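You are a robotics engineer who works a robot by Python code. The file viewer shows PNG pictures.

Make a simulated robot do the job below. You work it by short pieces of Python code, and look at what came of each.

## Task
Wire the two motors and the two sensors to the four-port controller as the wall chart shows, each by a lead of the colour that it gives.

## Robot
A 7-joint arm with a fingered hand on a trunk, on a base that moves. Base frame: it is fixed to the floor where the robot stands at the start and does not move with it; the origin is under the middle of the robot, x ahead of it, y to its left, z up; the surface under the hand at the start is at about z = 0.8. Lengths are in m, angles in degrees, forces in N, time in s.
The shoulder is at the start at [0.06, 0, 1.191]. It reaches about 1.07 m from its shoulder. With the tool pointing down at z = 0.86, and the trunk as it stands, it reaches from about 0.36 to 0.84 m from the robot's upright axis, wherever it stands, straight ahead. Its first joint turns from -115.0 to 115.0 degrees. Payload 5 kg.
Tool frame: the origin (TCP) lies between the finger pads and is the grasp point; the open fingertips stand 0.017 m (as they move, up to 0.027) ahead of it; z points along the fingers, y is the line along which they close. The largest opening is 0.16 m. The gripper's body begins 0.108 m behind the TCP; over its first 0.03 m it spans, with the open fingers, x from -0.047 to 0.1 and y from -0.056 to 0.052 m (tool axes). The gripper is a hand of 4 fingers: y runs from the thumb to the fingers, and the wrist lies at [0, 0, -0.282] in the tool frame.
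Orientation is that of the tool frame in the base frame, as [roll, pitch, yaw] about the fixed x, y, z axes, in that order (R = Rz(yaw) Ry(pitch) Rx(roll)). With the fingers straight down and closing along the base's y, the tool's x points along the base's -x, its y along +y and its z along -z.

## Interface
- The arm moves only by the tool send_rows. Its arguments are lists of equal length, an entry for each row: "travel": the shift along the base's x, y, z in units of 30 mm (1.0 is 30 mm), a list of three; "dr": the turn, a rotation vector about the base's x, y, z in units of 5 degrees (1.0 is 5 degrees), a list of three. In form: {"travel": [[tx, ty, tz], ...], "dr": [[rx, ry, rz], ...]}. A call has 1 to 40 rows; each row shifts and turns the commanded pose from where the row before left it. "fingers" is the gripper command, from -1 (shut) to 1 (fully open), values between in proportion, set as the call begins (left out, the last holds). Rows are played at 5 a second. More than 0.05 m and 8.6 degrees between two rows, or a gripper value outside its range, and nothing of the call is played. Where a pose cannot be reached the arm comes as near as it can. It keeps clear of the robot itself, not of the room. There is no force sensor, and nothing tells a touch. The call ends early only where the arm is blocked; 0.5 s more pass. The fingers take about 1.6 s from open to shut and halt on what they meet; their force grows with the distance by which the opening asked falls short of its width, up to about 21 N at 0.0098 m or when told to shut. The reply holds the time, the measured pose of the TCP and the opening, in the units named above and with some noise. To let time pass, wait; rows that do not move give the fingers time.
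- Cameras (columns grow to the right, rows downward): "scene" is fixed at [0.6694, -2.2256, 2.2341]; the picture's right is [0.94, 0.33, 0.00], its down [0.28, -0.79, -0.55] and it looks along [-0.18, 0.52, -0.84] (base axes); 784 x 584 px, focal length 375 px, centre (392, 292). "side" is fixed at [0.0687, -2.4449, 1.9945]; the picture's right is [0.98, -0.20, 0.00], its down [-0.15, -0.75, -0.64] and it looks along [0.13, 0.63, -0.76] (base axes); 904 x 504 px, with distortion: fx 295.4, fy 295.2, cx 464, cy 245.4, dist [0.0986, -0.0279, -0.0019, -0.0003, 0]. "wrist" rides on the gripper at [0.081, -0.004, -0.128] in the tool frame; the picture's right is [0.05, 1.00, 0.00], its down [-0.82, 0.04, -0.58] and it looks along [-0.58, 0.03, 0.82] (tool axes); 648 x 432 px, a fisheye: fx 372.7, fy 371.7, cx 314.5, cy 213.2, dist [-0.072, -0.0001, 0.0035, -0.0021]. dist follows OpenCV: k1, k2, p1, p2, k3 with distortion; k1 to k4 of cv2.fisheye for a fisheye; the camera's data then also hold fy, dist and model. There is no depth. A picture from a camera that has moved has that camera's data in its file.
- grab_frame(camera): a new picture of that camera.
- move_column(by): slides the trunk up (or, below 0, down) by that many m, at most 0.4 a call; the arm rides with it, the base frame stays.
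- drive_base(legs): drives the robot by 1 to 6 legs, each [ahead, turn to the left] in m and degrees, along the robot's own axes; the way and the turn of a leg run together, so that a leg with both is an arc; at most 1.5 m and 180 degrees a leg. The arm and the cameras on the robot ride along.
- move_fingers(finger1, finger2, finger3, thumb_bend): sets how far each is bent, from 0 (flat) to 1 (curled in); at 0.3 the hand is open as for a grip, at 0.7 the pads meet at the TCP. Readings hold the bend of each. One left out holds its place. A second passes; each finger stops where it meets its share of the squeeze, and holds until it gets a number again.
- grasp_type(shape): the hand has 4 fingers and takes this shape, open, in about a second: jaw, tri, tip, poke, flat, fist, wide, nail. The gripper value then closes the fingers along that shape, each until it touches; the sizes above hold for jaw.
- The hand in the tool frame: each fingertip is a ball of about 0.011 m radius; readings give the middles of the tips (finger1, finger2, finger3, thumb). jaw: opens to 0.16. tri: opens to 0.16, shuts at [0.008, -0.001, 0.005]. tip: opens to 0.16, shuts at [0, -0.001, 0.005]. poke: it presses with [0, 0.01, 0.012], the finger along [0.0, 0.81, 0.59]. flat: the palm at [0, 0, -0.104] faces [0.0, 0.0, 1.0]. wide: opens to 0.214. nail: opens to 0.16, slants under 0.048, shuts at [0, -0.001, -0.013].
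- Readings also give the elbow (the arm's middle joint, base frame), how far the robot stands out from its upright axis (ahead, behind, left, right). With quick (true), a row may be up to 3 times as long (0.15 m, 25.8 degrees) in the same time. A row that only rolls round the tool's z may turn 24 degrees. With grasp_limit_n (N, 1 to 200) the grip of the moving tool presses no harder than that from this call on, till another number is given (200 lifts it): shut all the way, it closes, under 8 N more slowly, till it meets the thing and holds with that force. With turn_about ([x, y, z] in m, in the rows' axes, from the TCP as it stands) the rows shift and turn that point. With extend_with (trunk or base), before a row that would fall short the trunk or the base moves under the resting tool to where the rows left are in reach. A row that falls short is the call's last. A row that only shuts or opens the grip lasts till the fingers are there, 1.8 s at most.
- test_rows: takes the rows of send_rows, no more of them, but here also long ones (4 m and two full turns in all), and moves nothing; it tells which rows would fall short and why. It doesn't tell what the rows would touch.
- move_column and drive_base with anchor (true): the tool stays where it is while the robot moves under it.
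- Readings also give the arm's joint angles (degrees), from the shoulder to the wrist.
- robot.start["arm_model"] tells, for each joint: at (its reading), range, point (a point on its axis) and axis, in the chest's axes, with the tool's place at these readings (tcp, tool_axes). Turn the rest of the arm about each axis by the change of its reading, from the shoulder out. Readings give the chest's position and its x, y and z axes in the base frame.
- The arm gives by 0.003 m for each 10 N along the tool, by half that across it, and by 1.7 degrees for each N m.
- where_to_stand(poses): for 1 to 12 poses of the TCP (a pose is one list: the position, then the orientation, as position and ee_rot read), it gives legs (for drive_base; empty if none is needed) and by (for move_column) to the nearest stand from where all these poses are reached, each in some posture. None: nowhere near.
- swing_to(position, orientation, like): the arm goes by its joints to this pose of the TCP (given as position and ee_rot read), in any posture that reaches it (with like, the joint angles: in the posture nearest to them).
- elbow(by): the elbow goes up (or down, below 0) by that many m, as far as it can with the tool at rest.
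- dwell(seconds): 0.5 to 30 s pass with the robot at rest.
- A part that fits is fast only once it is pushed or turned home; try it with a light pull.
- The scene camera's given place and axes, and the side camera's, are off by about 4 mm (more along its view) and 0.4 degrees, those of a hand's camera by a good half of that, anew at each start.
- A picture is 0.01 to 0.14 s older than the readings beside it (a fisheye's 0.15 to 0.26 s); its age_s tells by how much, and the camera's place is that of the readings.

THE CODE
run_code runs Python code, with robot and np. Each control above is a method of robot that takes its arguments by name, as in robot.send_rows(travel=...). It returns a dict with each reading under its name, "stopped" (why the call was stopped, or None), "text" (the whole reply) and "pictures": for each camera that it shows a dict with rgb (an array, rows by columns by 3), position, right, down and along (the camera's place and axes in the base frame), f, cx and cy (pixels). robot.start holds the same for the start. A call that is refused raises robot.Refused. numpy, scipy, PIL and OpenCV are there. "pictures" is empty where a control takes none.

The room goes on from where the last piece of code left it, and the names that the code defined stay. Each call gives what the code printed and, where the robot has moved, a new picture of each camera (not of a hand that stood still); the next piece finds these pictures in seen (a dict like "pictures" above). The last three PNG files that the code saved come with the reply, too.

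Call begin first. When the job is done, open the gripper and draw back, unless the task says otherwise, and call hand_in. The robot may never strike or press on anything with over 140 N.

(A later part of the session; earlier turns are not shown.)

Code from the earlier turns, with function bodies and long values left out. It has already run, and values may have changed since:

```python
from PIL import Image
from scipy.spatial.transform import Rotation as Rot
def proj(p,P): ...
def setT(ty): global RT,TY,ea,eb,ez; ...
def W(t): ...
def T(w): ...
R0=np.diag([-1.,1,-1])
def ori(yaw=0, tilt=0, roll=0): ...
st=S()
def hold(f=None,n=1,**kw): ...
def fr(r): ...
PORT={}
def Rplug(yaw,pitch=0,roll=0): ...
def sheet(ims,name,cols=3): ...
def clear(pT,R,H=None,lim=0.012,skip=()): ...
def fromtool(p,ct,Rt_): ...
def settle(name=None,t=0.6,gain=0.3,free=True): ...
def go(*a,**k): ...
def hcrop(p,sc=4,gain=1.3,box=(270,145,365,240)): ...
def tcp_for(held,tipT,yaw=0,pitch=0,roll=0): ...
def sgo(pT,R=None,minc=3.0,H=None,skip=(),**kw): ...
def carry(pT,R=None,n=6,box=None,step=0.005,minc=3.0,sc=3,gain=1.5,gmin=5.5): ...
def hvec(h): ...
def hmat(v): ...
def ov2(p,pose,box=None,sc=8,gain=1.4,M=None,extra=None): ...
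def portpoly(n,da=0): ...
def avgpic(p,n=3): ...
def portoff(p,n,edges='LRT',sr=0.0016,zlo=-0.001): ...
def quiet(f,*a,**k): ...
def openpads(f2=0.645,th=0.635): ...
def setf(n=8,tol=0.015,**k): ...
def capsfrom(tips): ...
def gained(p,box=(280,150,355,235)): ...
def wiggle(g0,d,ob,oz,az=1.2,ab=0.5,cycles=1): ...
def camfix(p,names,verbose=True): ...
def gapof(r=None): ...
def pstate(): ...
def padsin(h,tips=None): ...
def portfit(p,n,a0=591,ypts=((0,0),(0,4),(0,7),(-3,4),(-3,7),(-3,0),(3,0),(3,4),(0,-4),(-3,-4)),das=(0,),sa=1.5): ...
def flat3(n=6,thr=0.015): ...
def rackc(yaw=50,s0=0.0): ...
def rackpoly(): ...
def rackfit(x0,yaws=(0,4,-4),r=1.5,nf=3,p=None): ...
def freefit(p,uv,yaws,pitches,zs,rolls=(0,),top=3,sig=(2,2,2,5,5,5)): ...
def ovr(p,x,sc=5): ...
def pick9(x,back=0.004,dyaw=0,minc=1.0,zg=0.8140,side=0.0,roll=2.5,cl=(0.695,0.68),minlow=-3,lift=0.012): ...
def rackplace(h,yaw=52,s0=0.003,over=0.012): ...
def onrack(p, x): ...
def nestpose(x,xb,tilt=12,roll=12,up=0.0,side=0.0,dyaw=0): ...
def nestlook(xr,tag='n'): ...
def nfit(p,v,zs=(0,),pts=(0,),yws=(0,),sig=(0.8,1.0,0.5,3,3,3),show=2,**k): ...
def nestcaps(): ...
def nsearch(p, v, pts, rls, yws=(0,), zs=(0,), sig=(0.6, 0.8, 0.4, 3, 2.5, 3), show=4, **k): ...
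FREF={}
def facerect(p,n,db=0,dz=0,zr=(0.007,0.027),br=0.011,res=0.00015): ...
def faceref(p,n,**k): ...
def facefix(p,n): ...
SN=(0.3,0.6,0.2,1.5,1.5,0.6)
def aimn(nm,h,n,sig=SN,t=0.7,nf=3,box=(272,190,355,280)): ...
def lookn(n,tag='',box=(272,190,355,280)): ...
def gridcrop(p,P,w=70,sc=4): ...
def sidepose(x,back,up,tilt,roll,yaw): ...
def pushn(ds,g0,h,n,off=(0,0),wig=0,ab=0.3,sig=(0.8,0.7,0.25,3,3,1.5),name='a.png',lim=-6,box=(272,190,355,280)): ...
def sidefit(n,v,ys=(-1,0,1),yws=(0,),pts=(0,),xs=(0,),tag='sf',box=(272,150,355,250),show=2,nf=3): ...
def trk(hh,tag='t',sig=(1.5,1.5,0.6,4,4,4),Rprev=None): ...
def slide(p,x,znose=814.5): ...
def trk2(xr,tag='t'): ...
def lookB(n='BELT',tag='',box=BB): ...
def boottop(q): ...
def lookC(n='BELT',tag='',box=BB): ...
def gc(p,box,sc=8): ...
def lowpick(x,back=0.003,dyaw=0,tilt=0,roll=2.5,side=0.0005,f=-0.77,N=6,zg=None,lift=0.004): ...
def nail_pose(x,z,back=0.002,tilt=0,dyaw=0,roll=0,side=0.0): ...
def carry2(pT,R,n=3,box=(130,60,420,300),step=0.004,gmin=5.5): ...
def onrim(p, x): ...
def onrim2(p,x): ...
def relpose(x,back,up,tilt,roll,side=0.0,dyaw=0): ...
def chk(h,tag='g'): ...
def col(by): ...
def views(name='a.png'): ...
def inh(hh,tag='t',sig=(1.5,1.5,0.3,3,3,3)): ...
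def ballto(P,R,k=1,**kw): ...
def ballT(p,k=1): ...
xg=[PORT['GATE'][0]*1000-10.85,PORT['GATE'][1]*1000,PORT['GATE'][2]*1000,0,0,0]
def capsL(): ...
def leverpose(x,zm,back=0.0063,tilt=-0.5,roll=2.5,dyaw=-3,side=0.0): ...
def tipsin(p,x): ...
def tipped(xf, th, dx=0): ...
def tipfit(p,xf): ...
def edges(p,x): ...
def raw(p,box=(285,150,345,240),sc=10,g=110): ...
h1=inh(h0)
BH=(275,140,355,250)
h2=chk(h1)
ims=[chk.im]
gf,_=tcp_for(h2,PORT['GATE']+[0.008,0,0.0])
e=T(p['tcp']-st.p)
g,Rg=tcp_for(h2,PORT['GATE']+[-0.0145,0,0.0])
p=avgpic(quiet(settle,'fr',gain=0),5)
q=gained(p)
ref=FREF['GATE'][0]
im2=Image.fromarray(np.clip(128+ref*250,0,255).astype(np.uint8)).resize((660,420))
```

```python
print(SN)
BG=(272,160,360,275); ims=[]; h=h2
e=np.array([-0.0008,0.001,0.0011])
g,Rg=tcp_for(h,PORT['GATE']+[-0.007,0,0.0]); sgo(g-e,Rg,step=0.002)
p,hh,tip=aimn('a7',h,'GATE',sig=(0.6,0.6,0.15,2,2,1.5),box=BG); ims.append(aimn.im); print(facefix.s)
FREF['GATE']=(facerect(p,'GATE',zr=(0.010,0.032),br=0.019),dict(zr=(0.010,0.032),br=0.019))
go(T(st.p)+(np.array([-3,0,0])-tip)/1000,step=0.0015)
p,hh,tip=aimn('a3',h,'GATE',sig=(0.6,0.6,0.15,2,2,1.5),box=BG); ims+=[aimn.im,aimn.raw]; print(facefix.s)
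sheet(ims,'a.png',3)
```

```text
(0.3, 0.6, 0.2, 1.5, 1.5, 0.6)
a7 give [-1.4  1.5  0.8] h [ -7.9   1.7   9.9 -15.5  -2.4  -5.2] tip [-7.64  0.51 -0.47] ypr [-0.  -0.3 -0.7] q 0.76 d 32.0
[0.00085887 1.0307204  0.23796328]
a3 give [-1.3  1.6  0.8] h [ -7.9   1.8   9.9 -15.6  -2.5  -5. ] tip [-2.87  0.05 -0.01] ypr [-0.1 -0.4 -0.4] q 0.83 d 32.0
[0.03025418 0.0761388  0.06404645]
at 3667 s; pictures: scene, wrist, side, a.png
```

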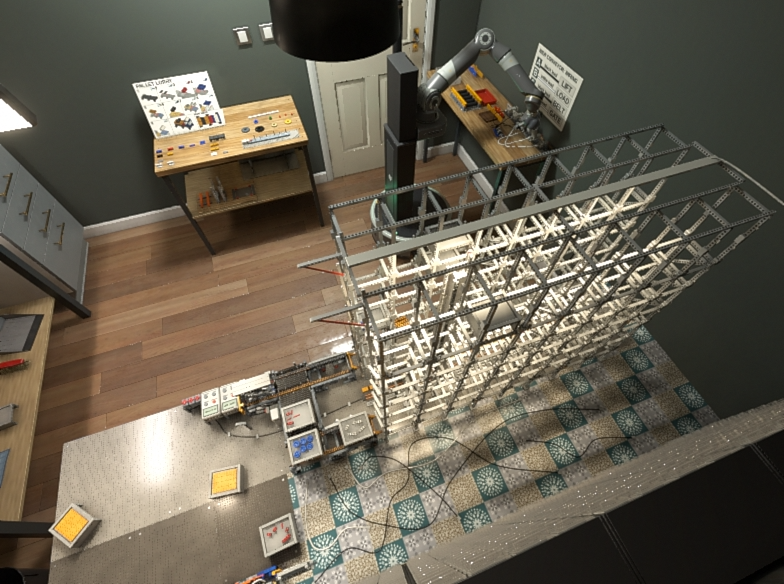

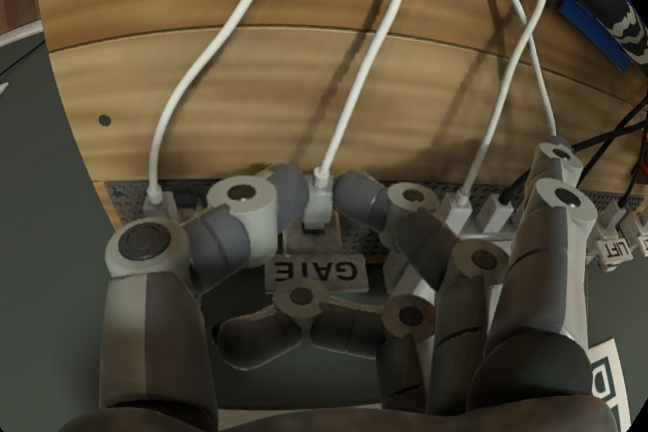

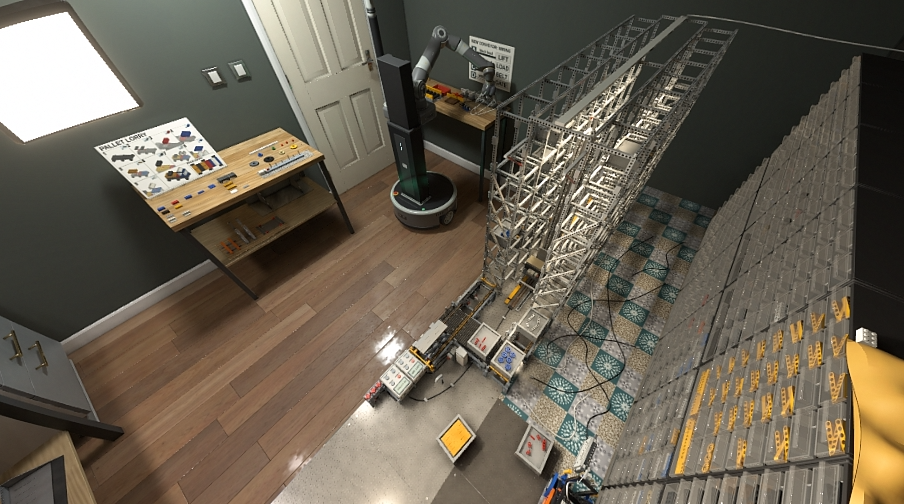

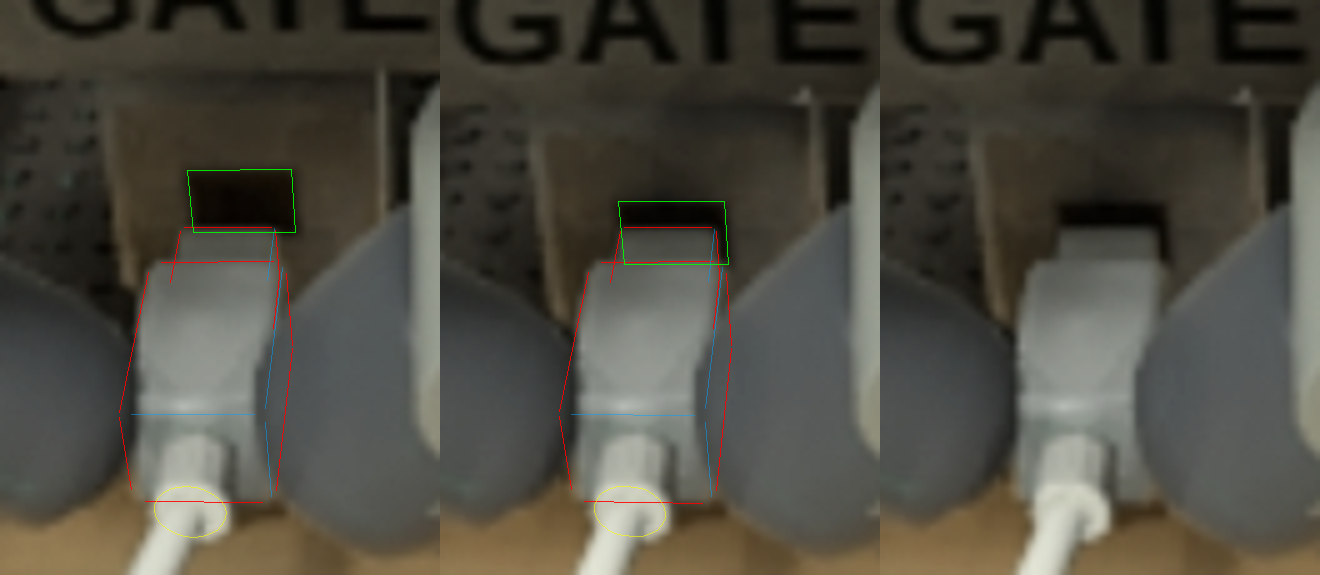

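```python
g0=T(st.p).copy(); h=hh
h=pushn([1.6,2.5,3.3,4.1,4.9],g0,h,'GATE',sig=(0.6,0.6,0.15,2,2,1.5),lim=-3.0,box=BG)
```

```text
d1.6 give [-1.2  1.6  0.6] h [ -7.9   1.7   9.9 -15.6  -2.5  -5. ] tip [-1.17 -0.   -0.2 ] ypr [-0.1 -0.4 -0.5] q 0.81 d 32.0
d2.5 give [-2.1  1.5  0.7] h [ -7.9   1.7   9.9 -15.6  -2.5  -4.9] tip [-1.17 -0.01 -0.18] ypr [-0.1 -0.4 -0.5] q 0.80 d 32.0
d3.3 give [-2.2  1.2  0.5] h [ -8.1   1.8   9.9 -14.6  -2.1  -4.8] tip [-0.34 -0.11  0.06] ypr [ 0.2  0.7 -0.3] q 0.82 d 32.0
d4.1 give [-2.1  1.8  0.6] h [ -7.9   1.7   9.9 -14.7  -2.8  -4.9] tip [0.41 0.1  0.06] ypr [-0.5  0.5 -0.4] q 0.82 d 32.0
d4.9 give [-2.4  1.9  1.3] h [ -7.8   1.6   9.9 -14.6  -3.1  -5. ] tip [0.82 0.05 0.64] ypr [-0.7  0.5 -0.4] q 0.83 d 32.0
at 3672 s; pictures: scene, wrist, side, a.png
```

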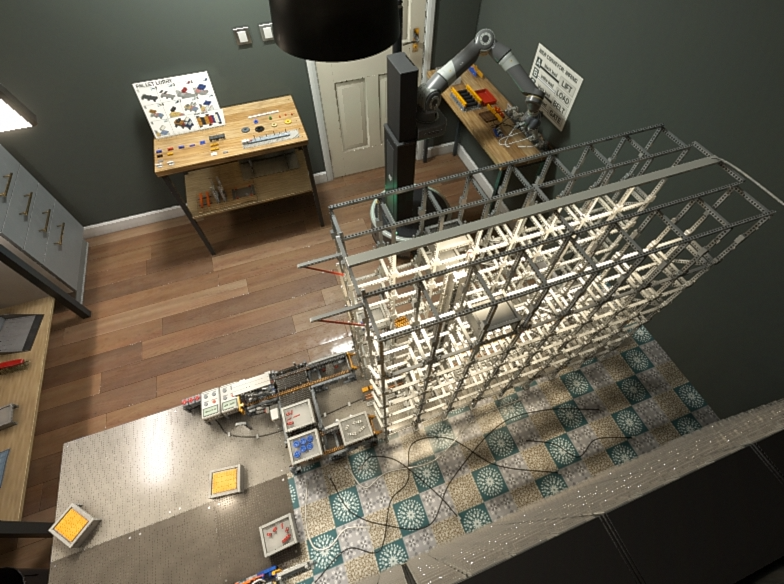

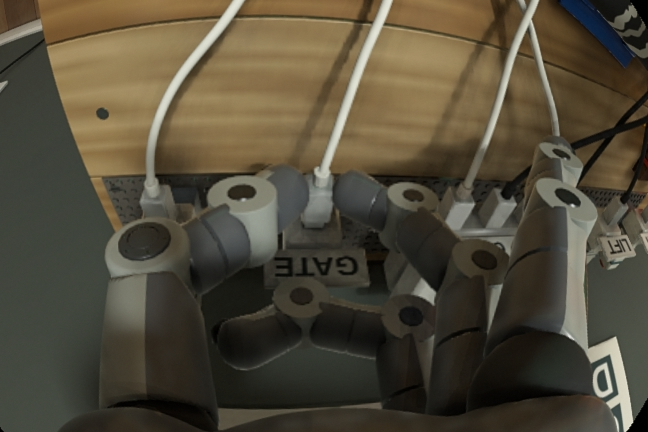

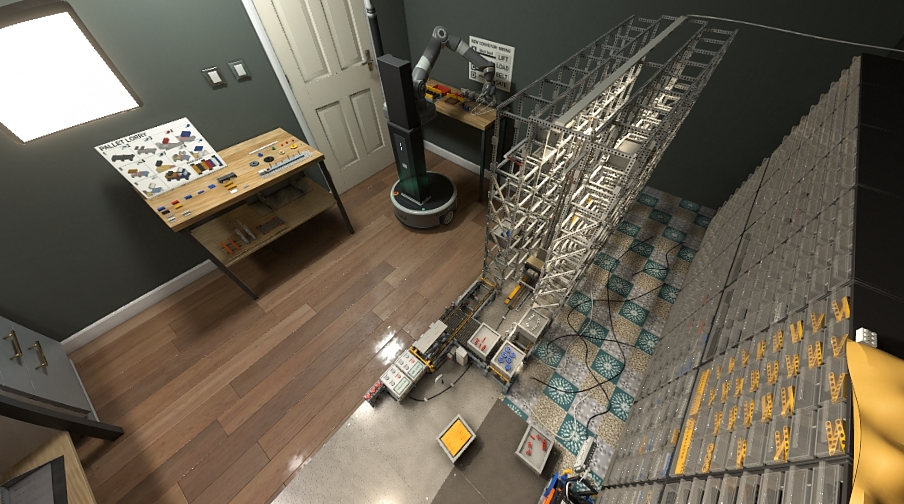

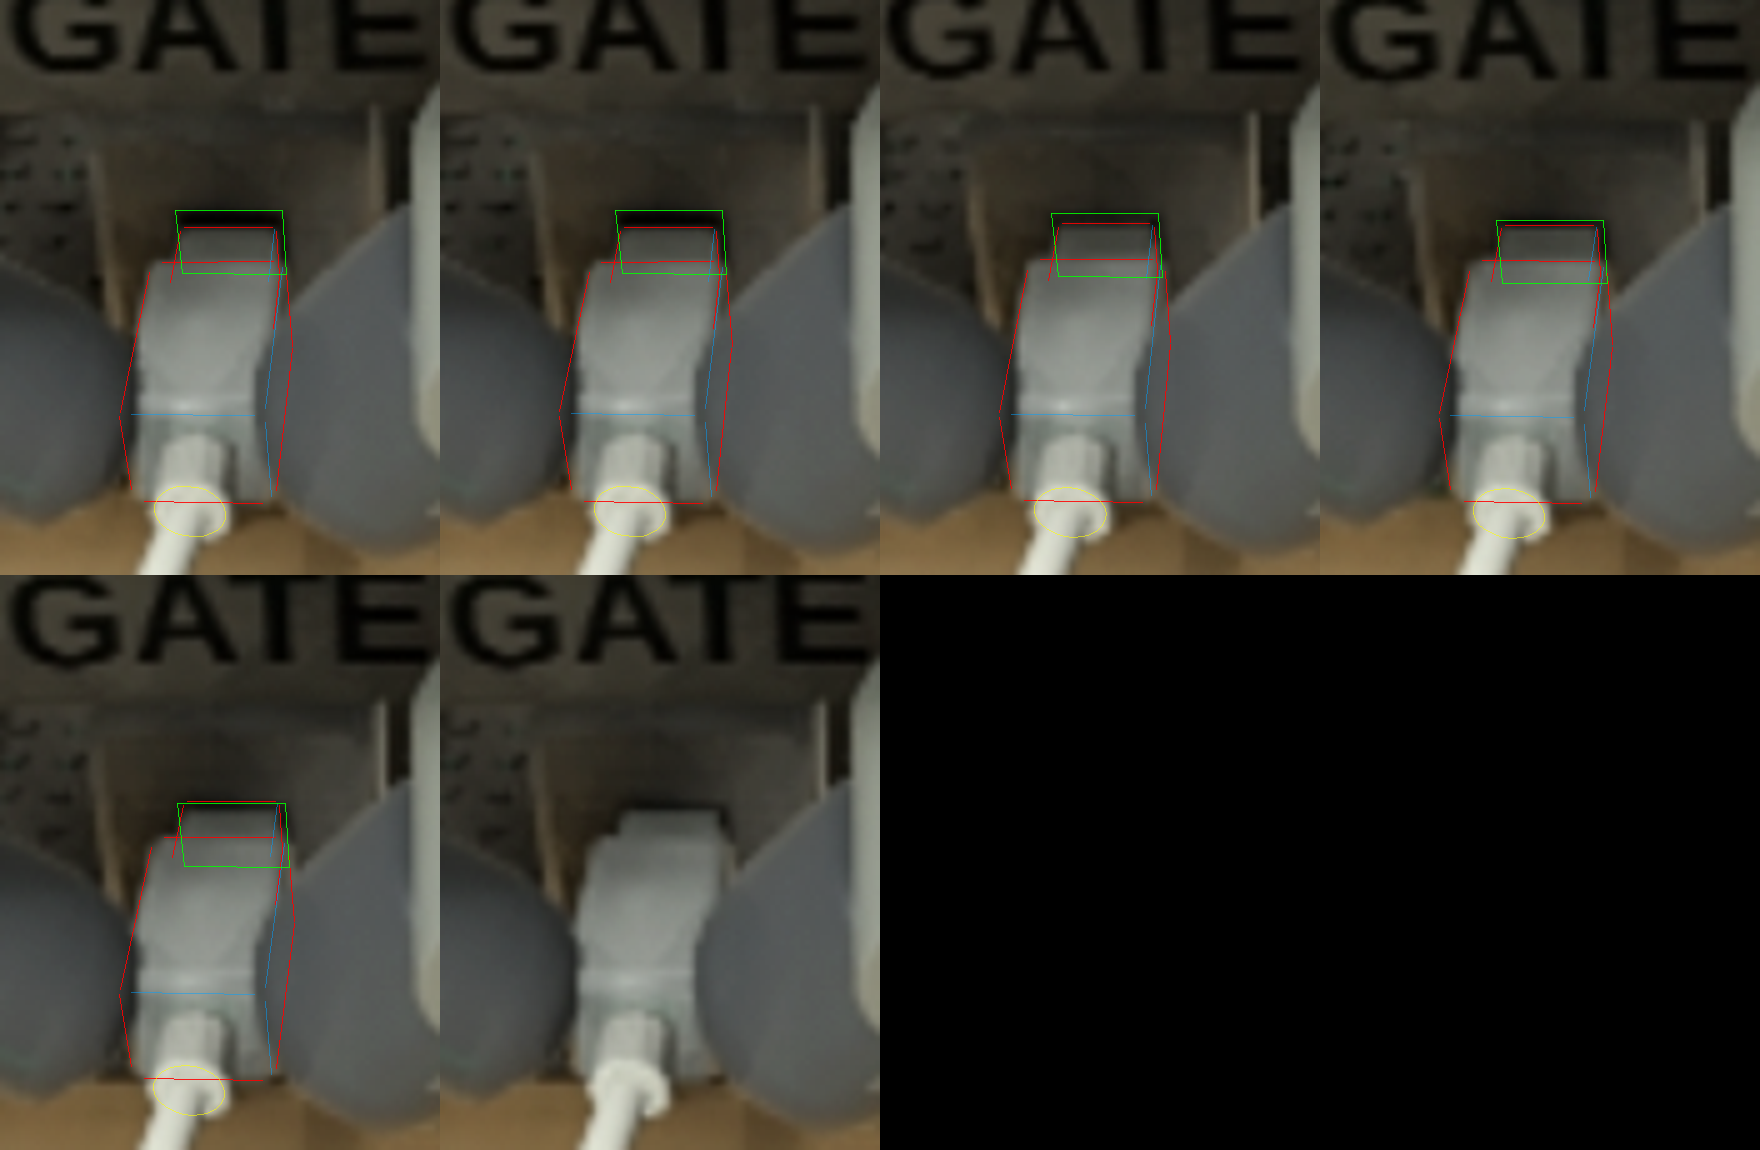

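```python
h=pushn([5.7,6.4,7.1,7.8],g0,h,'GATE',off=(0,-0.3),wig=0.5,ab=0.25,sig=(0.8,0.6,0.15,2,2,1.5),lim=-3.6,box=BG)
print(st.last['bend'],np.round(st.last['fingertips'],4).tolist())
```

```text
d5.7 give [-1.6  1.6  0.8] h [ -7.8   1.8   9.9 -14.1  -2.6  -5.7] tip [2.36 0.04 0.1 ] ypr [-0.2  1.  -1.1] q 0.80 d 32.0
d6.4 give [-2.7  1.6  1.5] h [ -7.6   1.7   9.9 -14.4  -2.9  -5.7] tip [ 1.82 -0.13  0.58] ypr [-0.5  0.7 -1.2] q 0.80 d 32.0
d7.1 give [-2.7  1.7  1.2] h [ -7.4   1.7   9.9 -15.   -2.7  -6.2] tip [2.34 0.04 0.1 ] ypr [-0.2  0.2 -1.7] q 0.84 d 32.0
d7.8 give [-1.7  1.3  0.8] h [ -6.8   1.9   9.9 -16.5  -1.7  -5.7] tip [ 3.43  0.24 -0.93] ypr [ 0.9 -1.2 -1. ] q 0.80 d 32.0
[0.14, 0.67, 1.0, 0.68] [[0.0297, 0.1096, -0.0021], [-0.0004, 0.017, 0.0048], [-0.0301, -0.0249, -0.0521], [0.0006, -0.015, 0.0032]]
at 3681 s; pictures: scene, wrist, side, a.png
```

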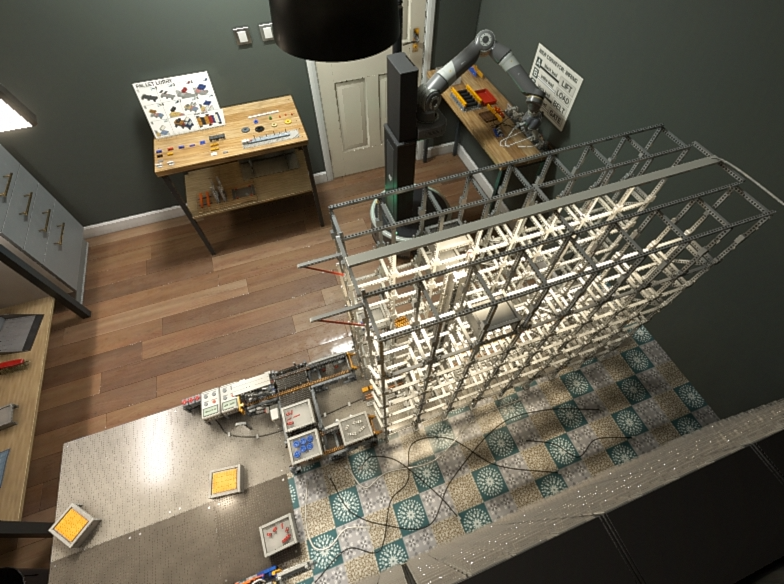

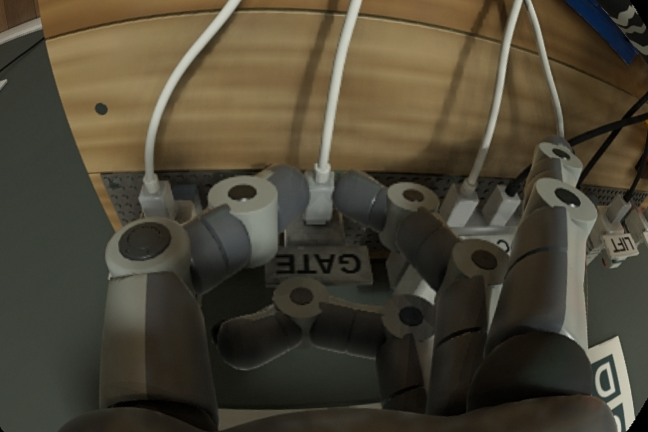

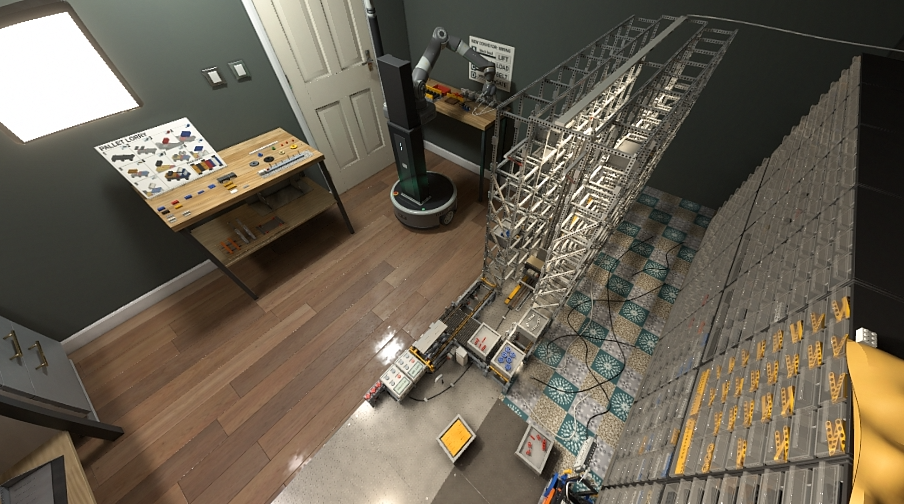

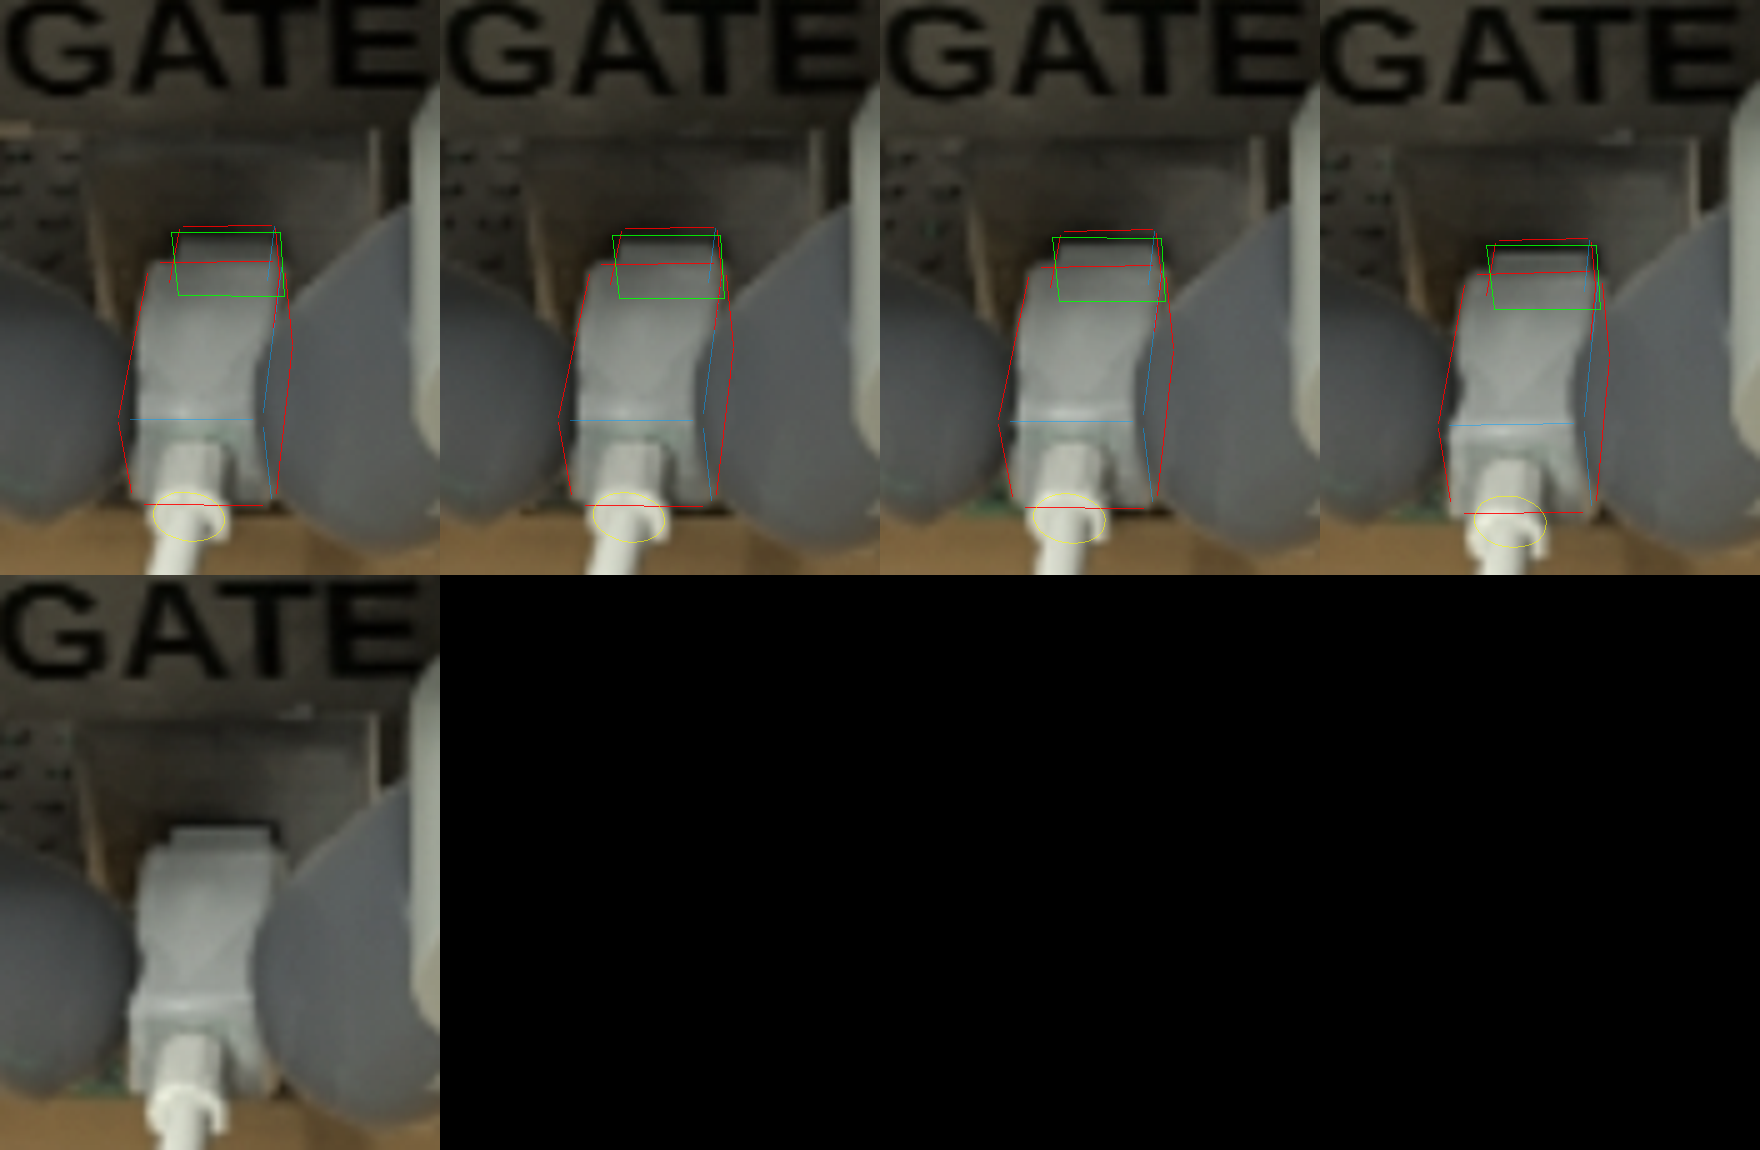

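```python
ims=[]
hold(None,1,grasp_limit_n=16); print(gapof())
st.last=robot.move_fingers(finger2=0.80,thumb_bend=0.80); fr(st.last); print(gapof())
p,h,tip=aimn('sq',h,'GATE',sig=(0.8,0.6,0.15,2,2,1.5),box=BG); ims+=[aimn.im,aimn.raw]; print(*padsin(h))
sheet(ims,'a.png',2)
```

```text
8.0
w 0.1091 bend [0.14, 0.66, 1.0, 0.69] tips [[0.0297, 0.1096, -0.0021], [0.0006, 0.0194, 0.0052], [-0.0301, -0.0249, -0.0521], [-0.0002, -0.0114, 0.0004]] None
6.8
sq give [-1.4  0.7  0.4] h [ -6.8   1.6   9.9 -15.5  -0.9  -5.5] tip [ 3.68 -0.44 -1.01] ypr [ 1.5 -0.1 -0.9] q 0.77 d 31.2
[-8.7 17.3  4.3] [ -8.7 -13.8   6.1]
at 3683 s; pictures: scene, wrist, side, a.png
```

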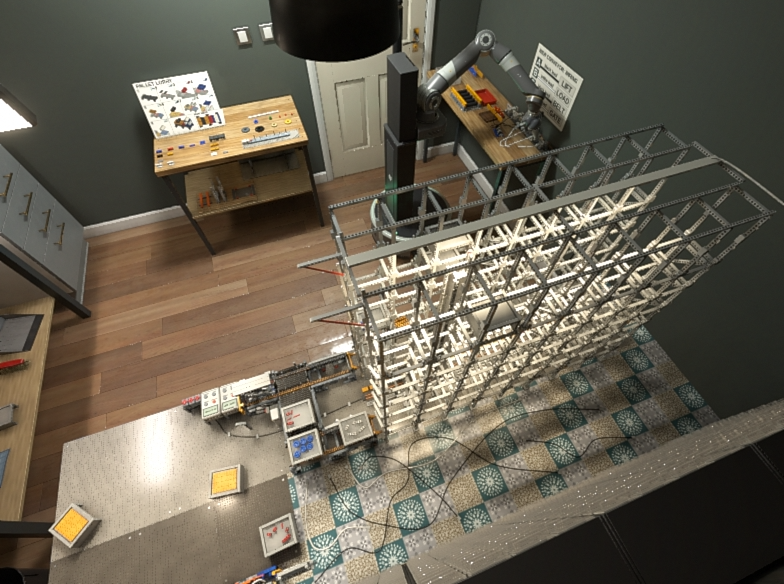

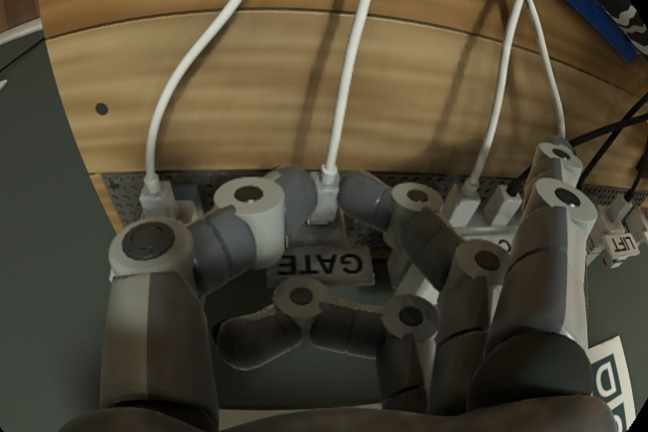

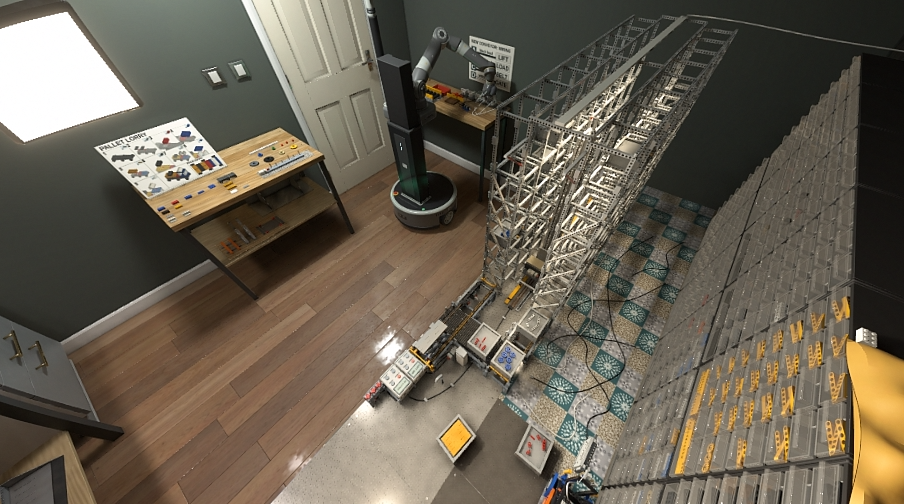

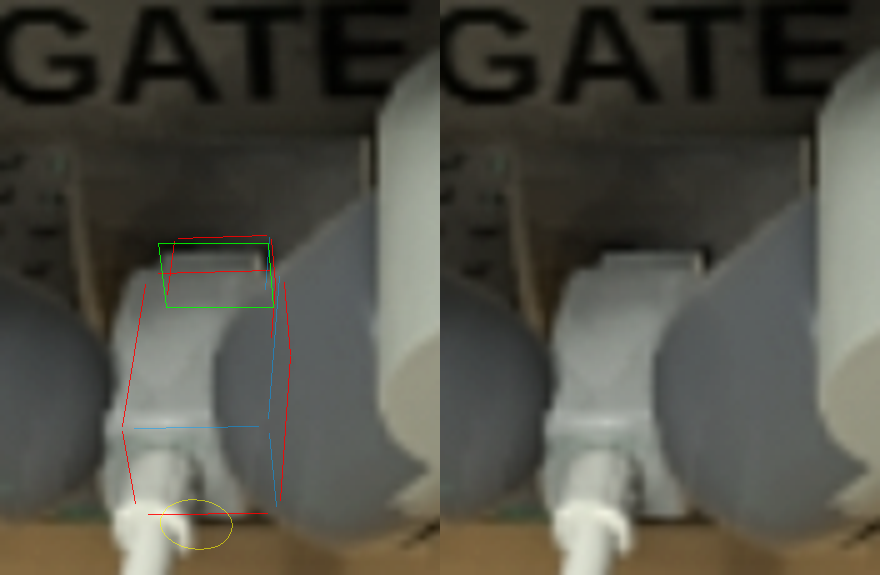

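```python
ims=[]
g1=T(st.p)+[0.0,-0.0017,0.0]
go(g1,step=0.0007)
v=hvec(h); v[1]=4.0; v[4]=-3; hS=hmat(v)
p,hS,tip=aimn('rc',hS,'GATE',sig=(0.8,0.8,0.15,2,2.5,1.5),box=BG); ims+=[aimn.im]; print(*padsin(hS))
wiggle(g1,0.7,0,-0.3,az=0.6,ab=0.3,cycles=1)
p,hS,tip=aimn('rc',hS,'GATE',sig=(0.8,0.8,0.15,2,2.5,1.5),box=BG); ims+=[aimn.im,aimn.raw]; print(*padsin(hS)); fr(st.last)
sheet(ims,'a.png',3)
```

```text
rc give [-1.1  1.6  0.2] h [ -6.6   4.5   9.9 -14.3  -3.7  -5.8] tip [ 3.68  0.63 -0.68] ypr [-1.4  0.8 -1.1] q 0.78 d 32.3
[-8.5 15.2  4.7] [ -7.5 -17.1   5.9]
rc give [-1.7  1.6  0.1] h [ -6.6   4.7   9.9 -13.6  -3.9  -6.3] tip [ 3.84  0.7  -0.84] ypr [-1.6  1.5 -1.6] q 0.83 d 32.3
[-8.6 14.9  4.9] [ -7.4 -17.3   5.8]
w 0.109 bend [0.13, 0.66, 1.0, 0.69] tips [[0.0297, 0.1096, -0.0021], [-0.0001, 0.0206, 0.005], [-0.0301, -0.0249, -0.0521], [-0.0002, -0.0114, 0.0004]] None
at 3687 s; pictures: scene, wrist, side, a.png
```

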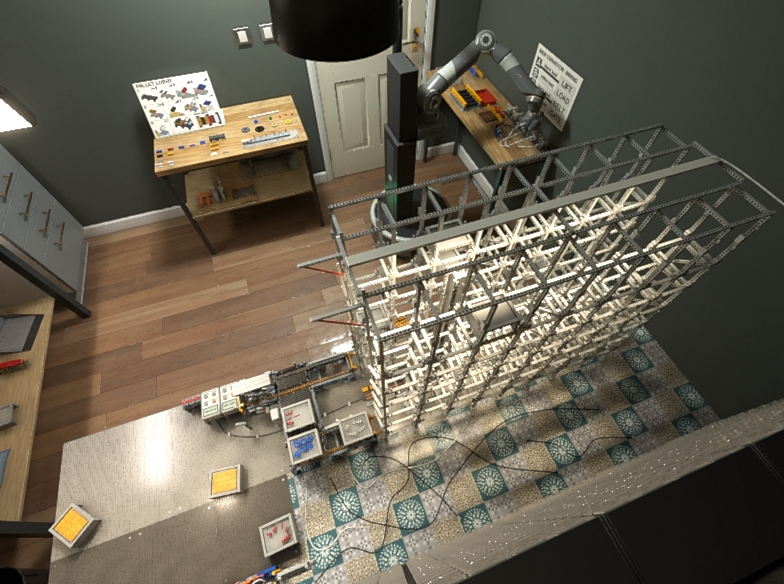

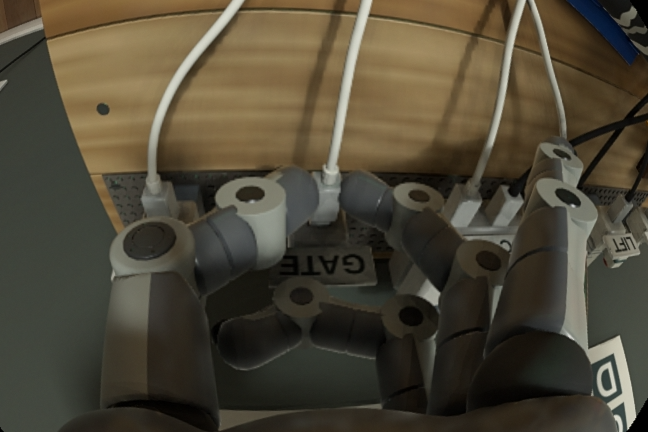

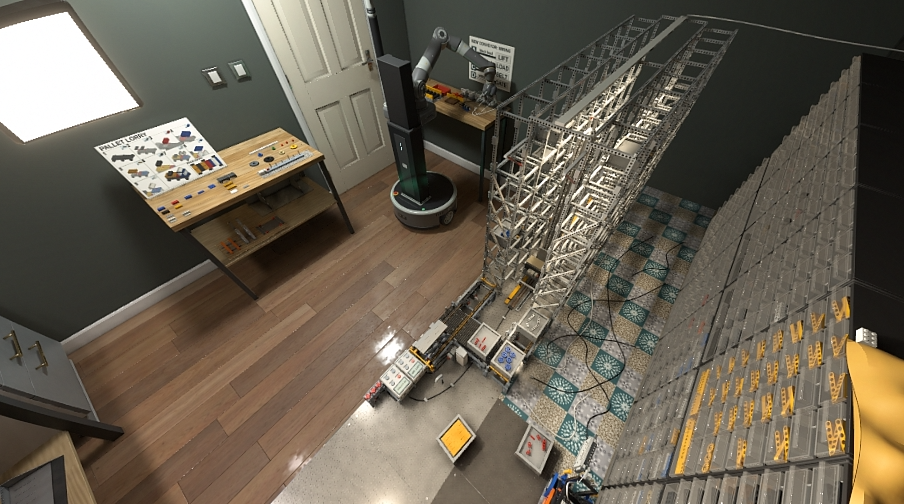

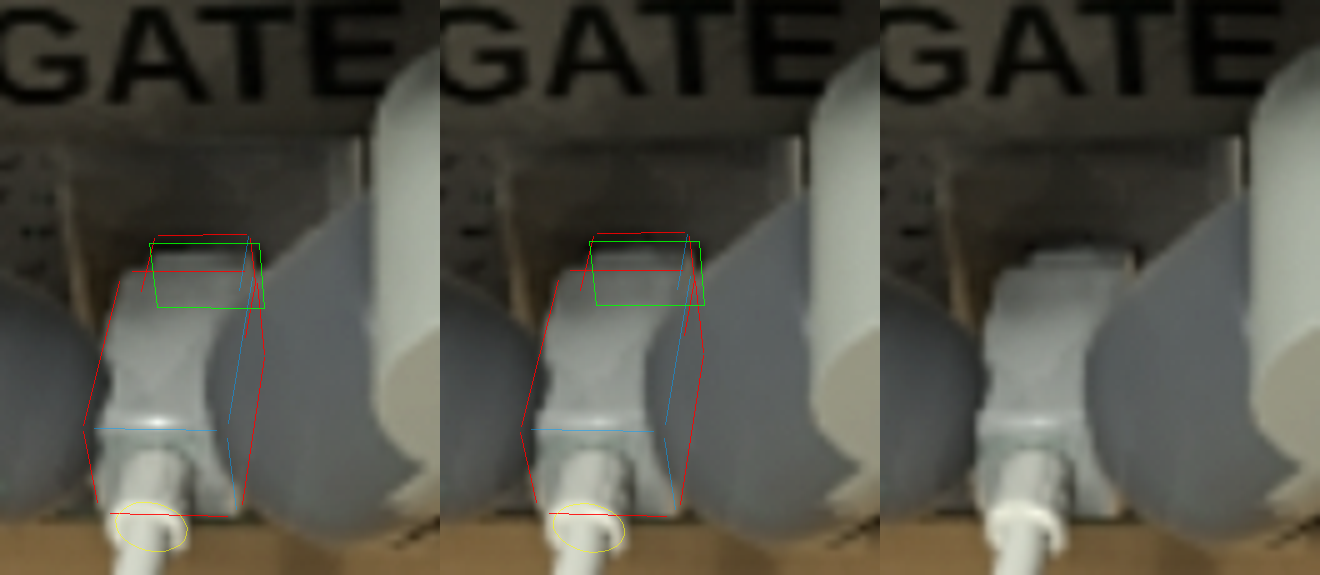

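```python
hold(None,1,grasp_limit_n=200)
r=openpads(f2=0.615,th=0.655); fr(r)
p=avgpic(quiet(settle,'op',gain=0,t=1.0),4); facefix(p,'GATE'); print(facefix.q)
xG=portfit(p,'GATE',a0=591)
sheet([ov2(gained(p),(W(xG[:3]/1000),Rplug(*xG[3:])),box=BG,sc=6,gain=1.0,extra=[portpoly('GATE')]),hcrop(gained(p),6,1.0,BG)],'a.png',2)
```

```text
w 0.138 bend [0.01, 0.61, 1.0, 0.65] tips [[0.0302, 0.1264, -0.0158], [0.0001, 0.0288, 0.0062], [-0.0301, -0.0249, -0.0521], [0.0, -0.0232, 0.0044]] None
0.8385146856307983
  s 158 [ 589.3 -525.5  837.6   -3.4    2.2   -5.7] tip [ 1.9 -0.5  1.1]
  s 142 [ 590.4 -526.6  836.1    4.     5.2    2.6] tip [2.9 0.8 0.6]
  s 139 [ 590.3 -525.3  836.8   -3.7    3.6   -6.3] tip [ 2.9 -0.4  0.8]
at 3690 s; pictures: scene, wrist, side, a.png
```

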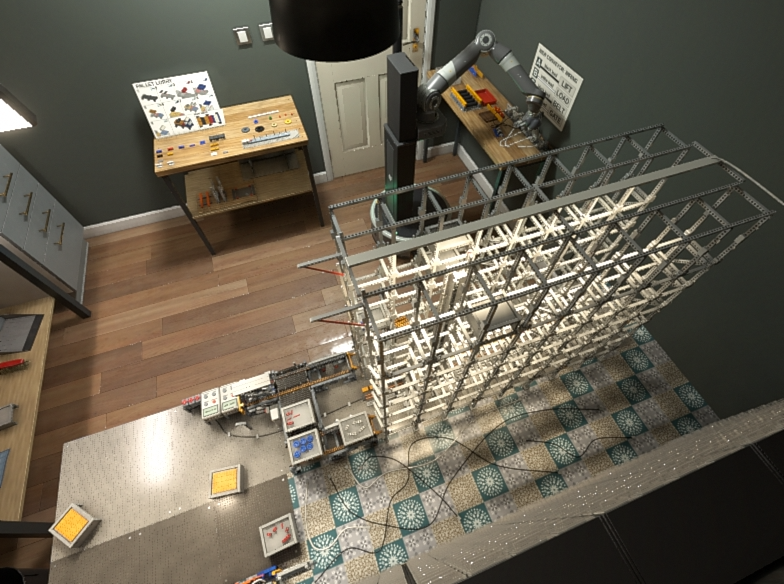

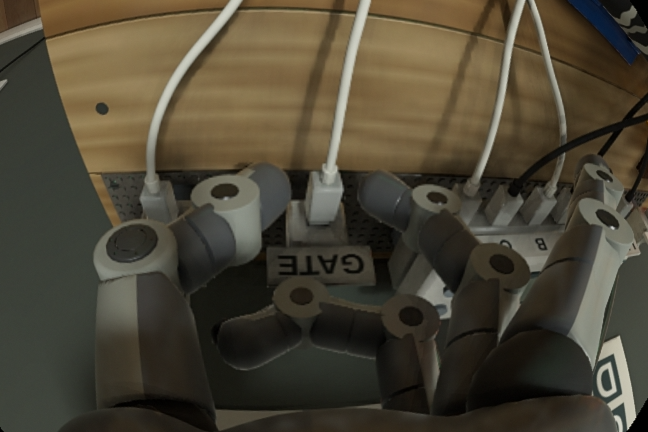

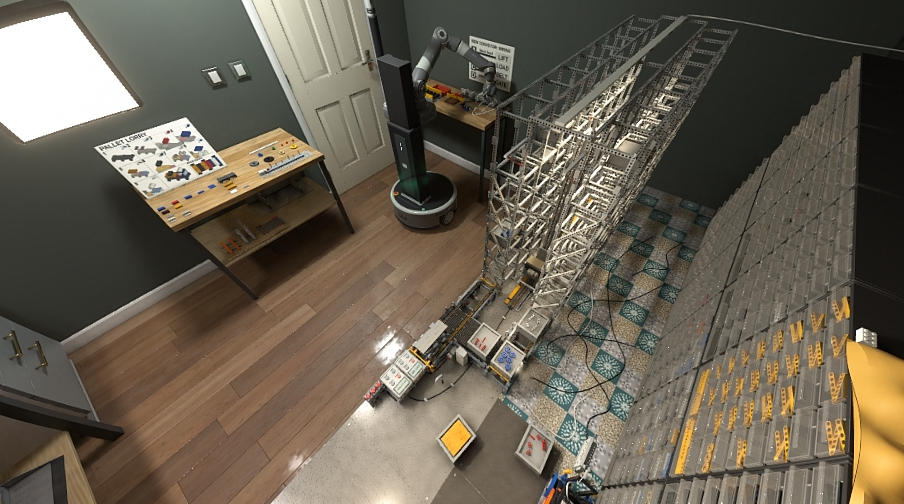

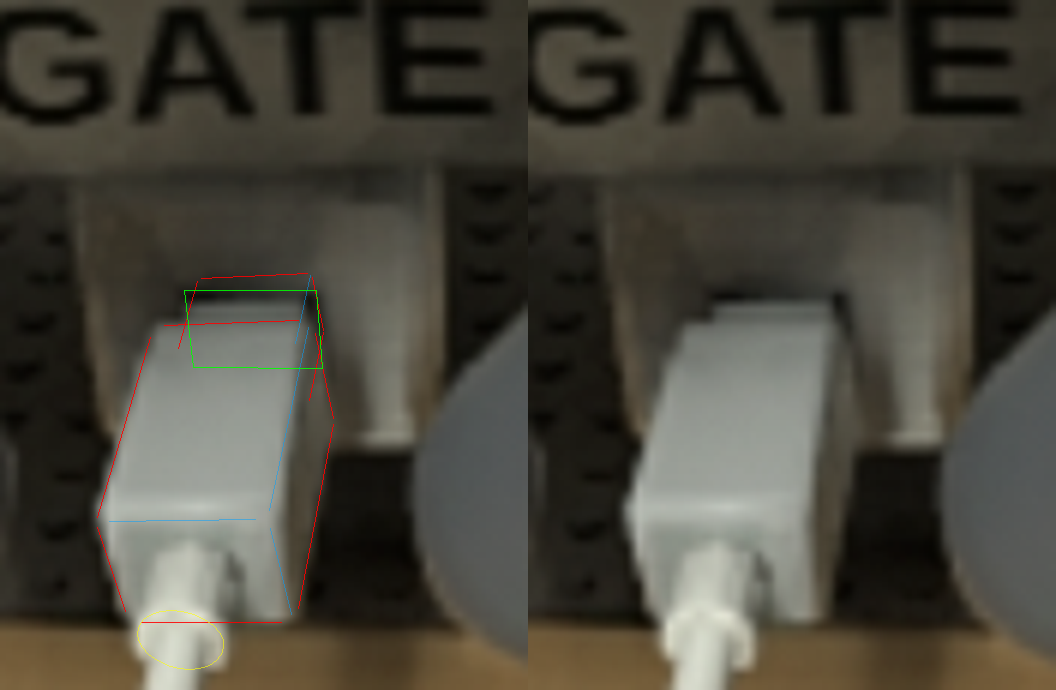

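```python
sgo(T(st.p)+[-0.003,0,0.012],step=0.003,minc=2); sgo([0.545,-0.528,0.895],step=0.008)
hold(-0.72,3,grasp_limit_n=200); quiet(setf,n=10,finger1=0,finger3=0); fr(st.last)
tg=np.array([[0.0308,0.1246,-0.0156],[0,0.0165,0.0066],[-0.0305,0.1247,-0.0152],[0,-0.0195,0.0041]])
for tl in (20,24,28):
  for rl in (8,10,12):
    g,Rh=relpose(xg,0.0055,0.0,tl,rl); print(tl,rl,clear(g,Rh,capsfrom(tg),lim=0.012))
```

```text
clear {'f3/GATElab': 4.2}
w 0.1393 bend [0.0, 0.65, 0.06, 0.65] tips [[0.0294, 0.126, -0.0151], [0.0002, 0.02, 0.0066], [-0.0293, 0.118, -0.0088], [0.0002, -0.0244, 0.0044]] None
20 8 {'f3/ctrl': 2.0, 'f3/buttons': 1.4, 'f2/GATE': 5.3, 'th/GATE': 4.3, 'f2/GATElab': 8.7, 'th/GATElab': 9.0, 'f2/GATEbody': 10.5, 'th/GATEbody': 9.4}
20 10 {'f3/ctrl': 6.1, 'f3/buttons': 4.1, 'f2/GATE': 5.2, 'th/GATE': 4.3, 'f2/GATElab': 8.5, 'th/GATElab': 9.3, 'f2/GATEbody': 10.5, 'th/GATEbody': 9.4}
20 12 {'f3/ctrl': 10.3, 'f3/buttons': 7.4, 'f2/GATE': 5.2, 'th/GATE': 4.3, 'f2/GATElab': 8.3, 'th/GATElab': 9.7, 'f2/GATEbody': 10.5, 'th/GATEbody': 9.4}
24 8 {'f3/ctrl': 3.4, 'f3/buttons': 3.7, 'f2/GATE': 5.1, 'th/GATE': 4.3, 'f2/GATElab': 9.1, 'th/GATElab': 9.7, 'f2/GATEbody': 10.4, 'th/GATEbody': 9.5}
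24 10 {'f3/ctrl': 7.5, 'f3/buttons': 6.4, 'f2/GATE': 5.1, 'th/GATE': 4.3, 'f2/GATElab': 8.9, 'th/GATElab': 10.1, 'f2/GATEbody': 10.4, 'th/GATEbody': 9.5}
24 12 {'f3/ctrl': 11.6, 'f3/buttons': 9.6, 'f2/GATE': 5.1, 'th/GATE': 4.3, 'f2/GATElab': 8.6, 'th/GATElab': 10.4, 'f2/GATEbody': 10.4, 'th/GATEbody': 9.5}
28 8 {'f3/ctrl': 4.6, 'f3/buttons': 6.0, 'f2/GATE': 5.0, 'th/GATE': 4.4, 'f2/GATElab': 9.4, 'th/GATElab': 10.3, 'f2/GATEbody': 10.3, 'th/GATEbody': 9.5}
28 10 {'f3/ctrl': 8.8, 'f3/buttons': 8.7, 'f2/GATE': 5.0, 'th/GATE': 4.4, 'f2/GATElab': 9.1, 'th/GATElab': 10.7, 'f2/GATEbody': 10.3, 'th/GATEbody': 9.5}
28 12 {'f3/buttons': 11.8, 'f2/GATE': 5.0, 'th/GATE': 4.3, 'f2/GATElab': 8.9, 'th/GATElab': 11.1, 'f2/GATEbody': 10.3, 'th/GATEbody': 9.5}
at 3708 s; pictures: scene, wrist, side
```

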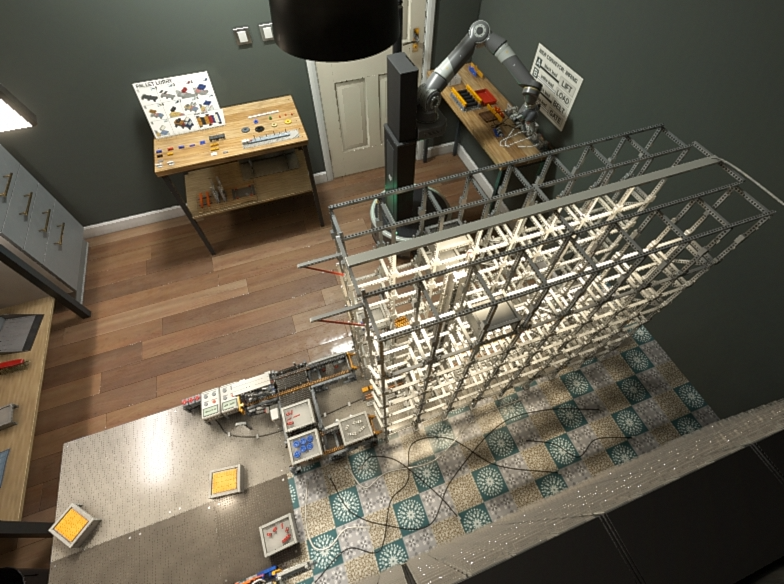

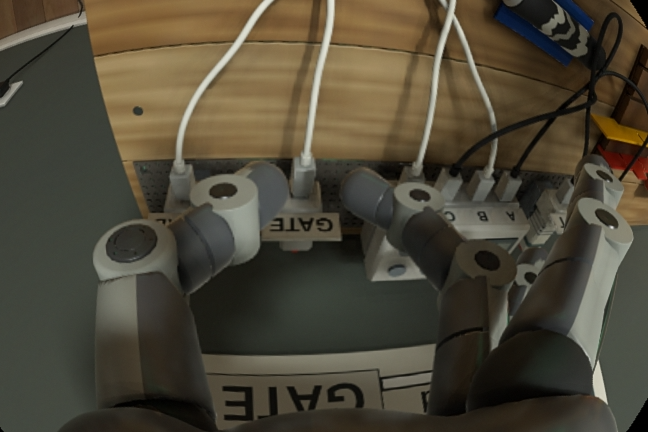

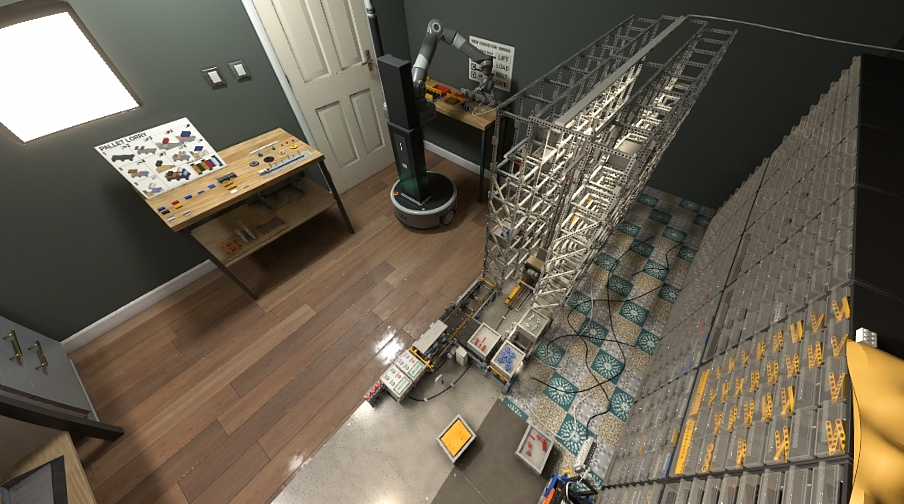

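```python
flat3(6)
xs=np.array([590.5,PORT['GATE'][1]*1000,PORT['GATE'][2]*1000,0,0,0])
g,Rh=relpose(xs,0.0072,0.0,24,10.5)
sgo(g+[-0.008,-0.003,0.030],Rh,step=0.008,astep=3,minc=3)
p=avgpic(quiet(settle,'q0',gain=0),4); facefix(p,'GATE'); print(facefix.q,facefix.s,np.round(T(p['tcp']-st.p)*1000,1)); pA=p
xG=portfit(p,'GATE',a0=590.5)
c=proj(p,W(xs[:3]/1000)).astype(int); bx=(c[0]-45,c[1]-45,c[0]+45,c[1]+60)
sheet([ov2(gained(p),(W(xG[:3]/1000),Rplug(*xG[3:])),box=bx,sc=6,gain=1.0,extra=[portpoly('GATE')]),hcrop(gained(p),6,1.0,bx)],'a.png',2)
```

```text
[0.0, 0.65, 0.01, 0.65]
w 0.1393 bend [0.0, 0.65, 0.01, 0.65] tips [[0.0294, 0.126, -0.0151], [0.0002, 0.02, 0.0066], [-0.03, 0.1253, -0.0162], [0.0002, -0.0244, 0.0044]] None
0.803979218006134 [-0.05697896  1.20998849  0.19286506] [-1.9  0.5  0.6]
  s 161 [ 589.2 -525.8  838.6   -1.6   -3.1   -4.9] tip [ 1.8 -0.2  0.4]
  s 152 [ 589.  -525.6  837.7   -3.2    1.5   -5.5] tip [ 1.7 -0.5  1. ]
  s 150 [ 589.4 -525.8  838.4   -2.    -3.1   -5.1] tip [ 2.  -0.3  0.2]
at 3712 s; pictures: scene, wrist, side, a.png
```

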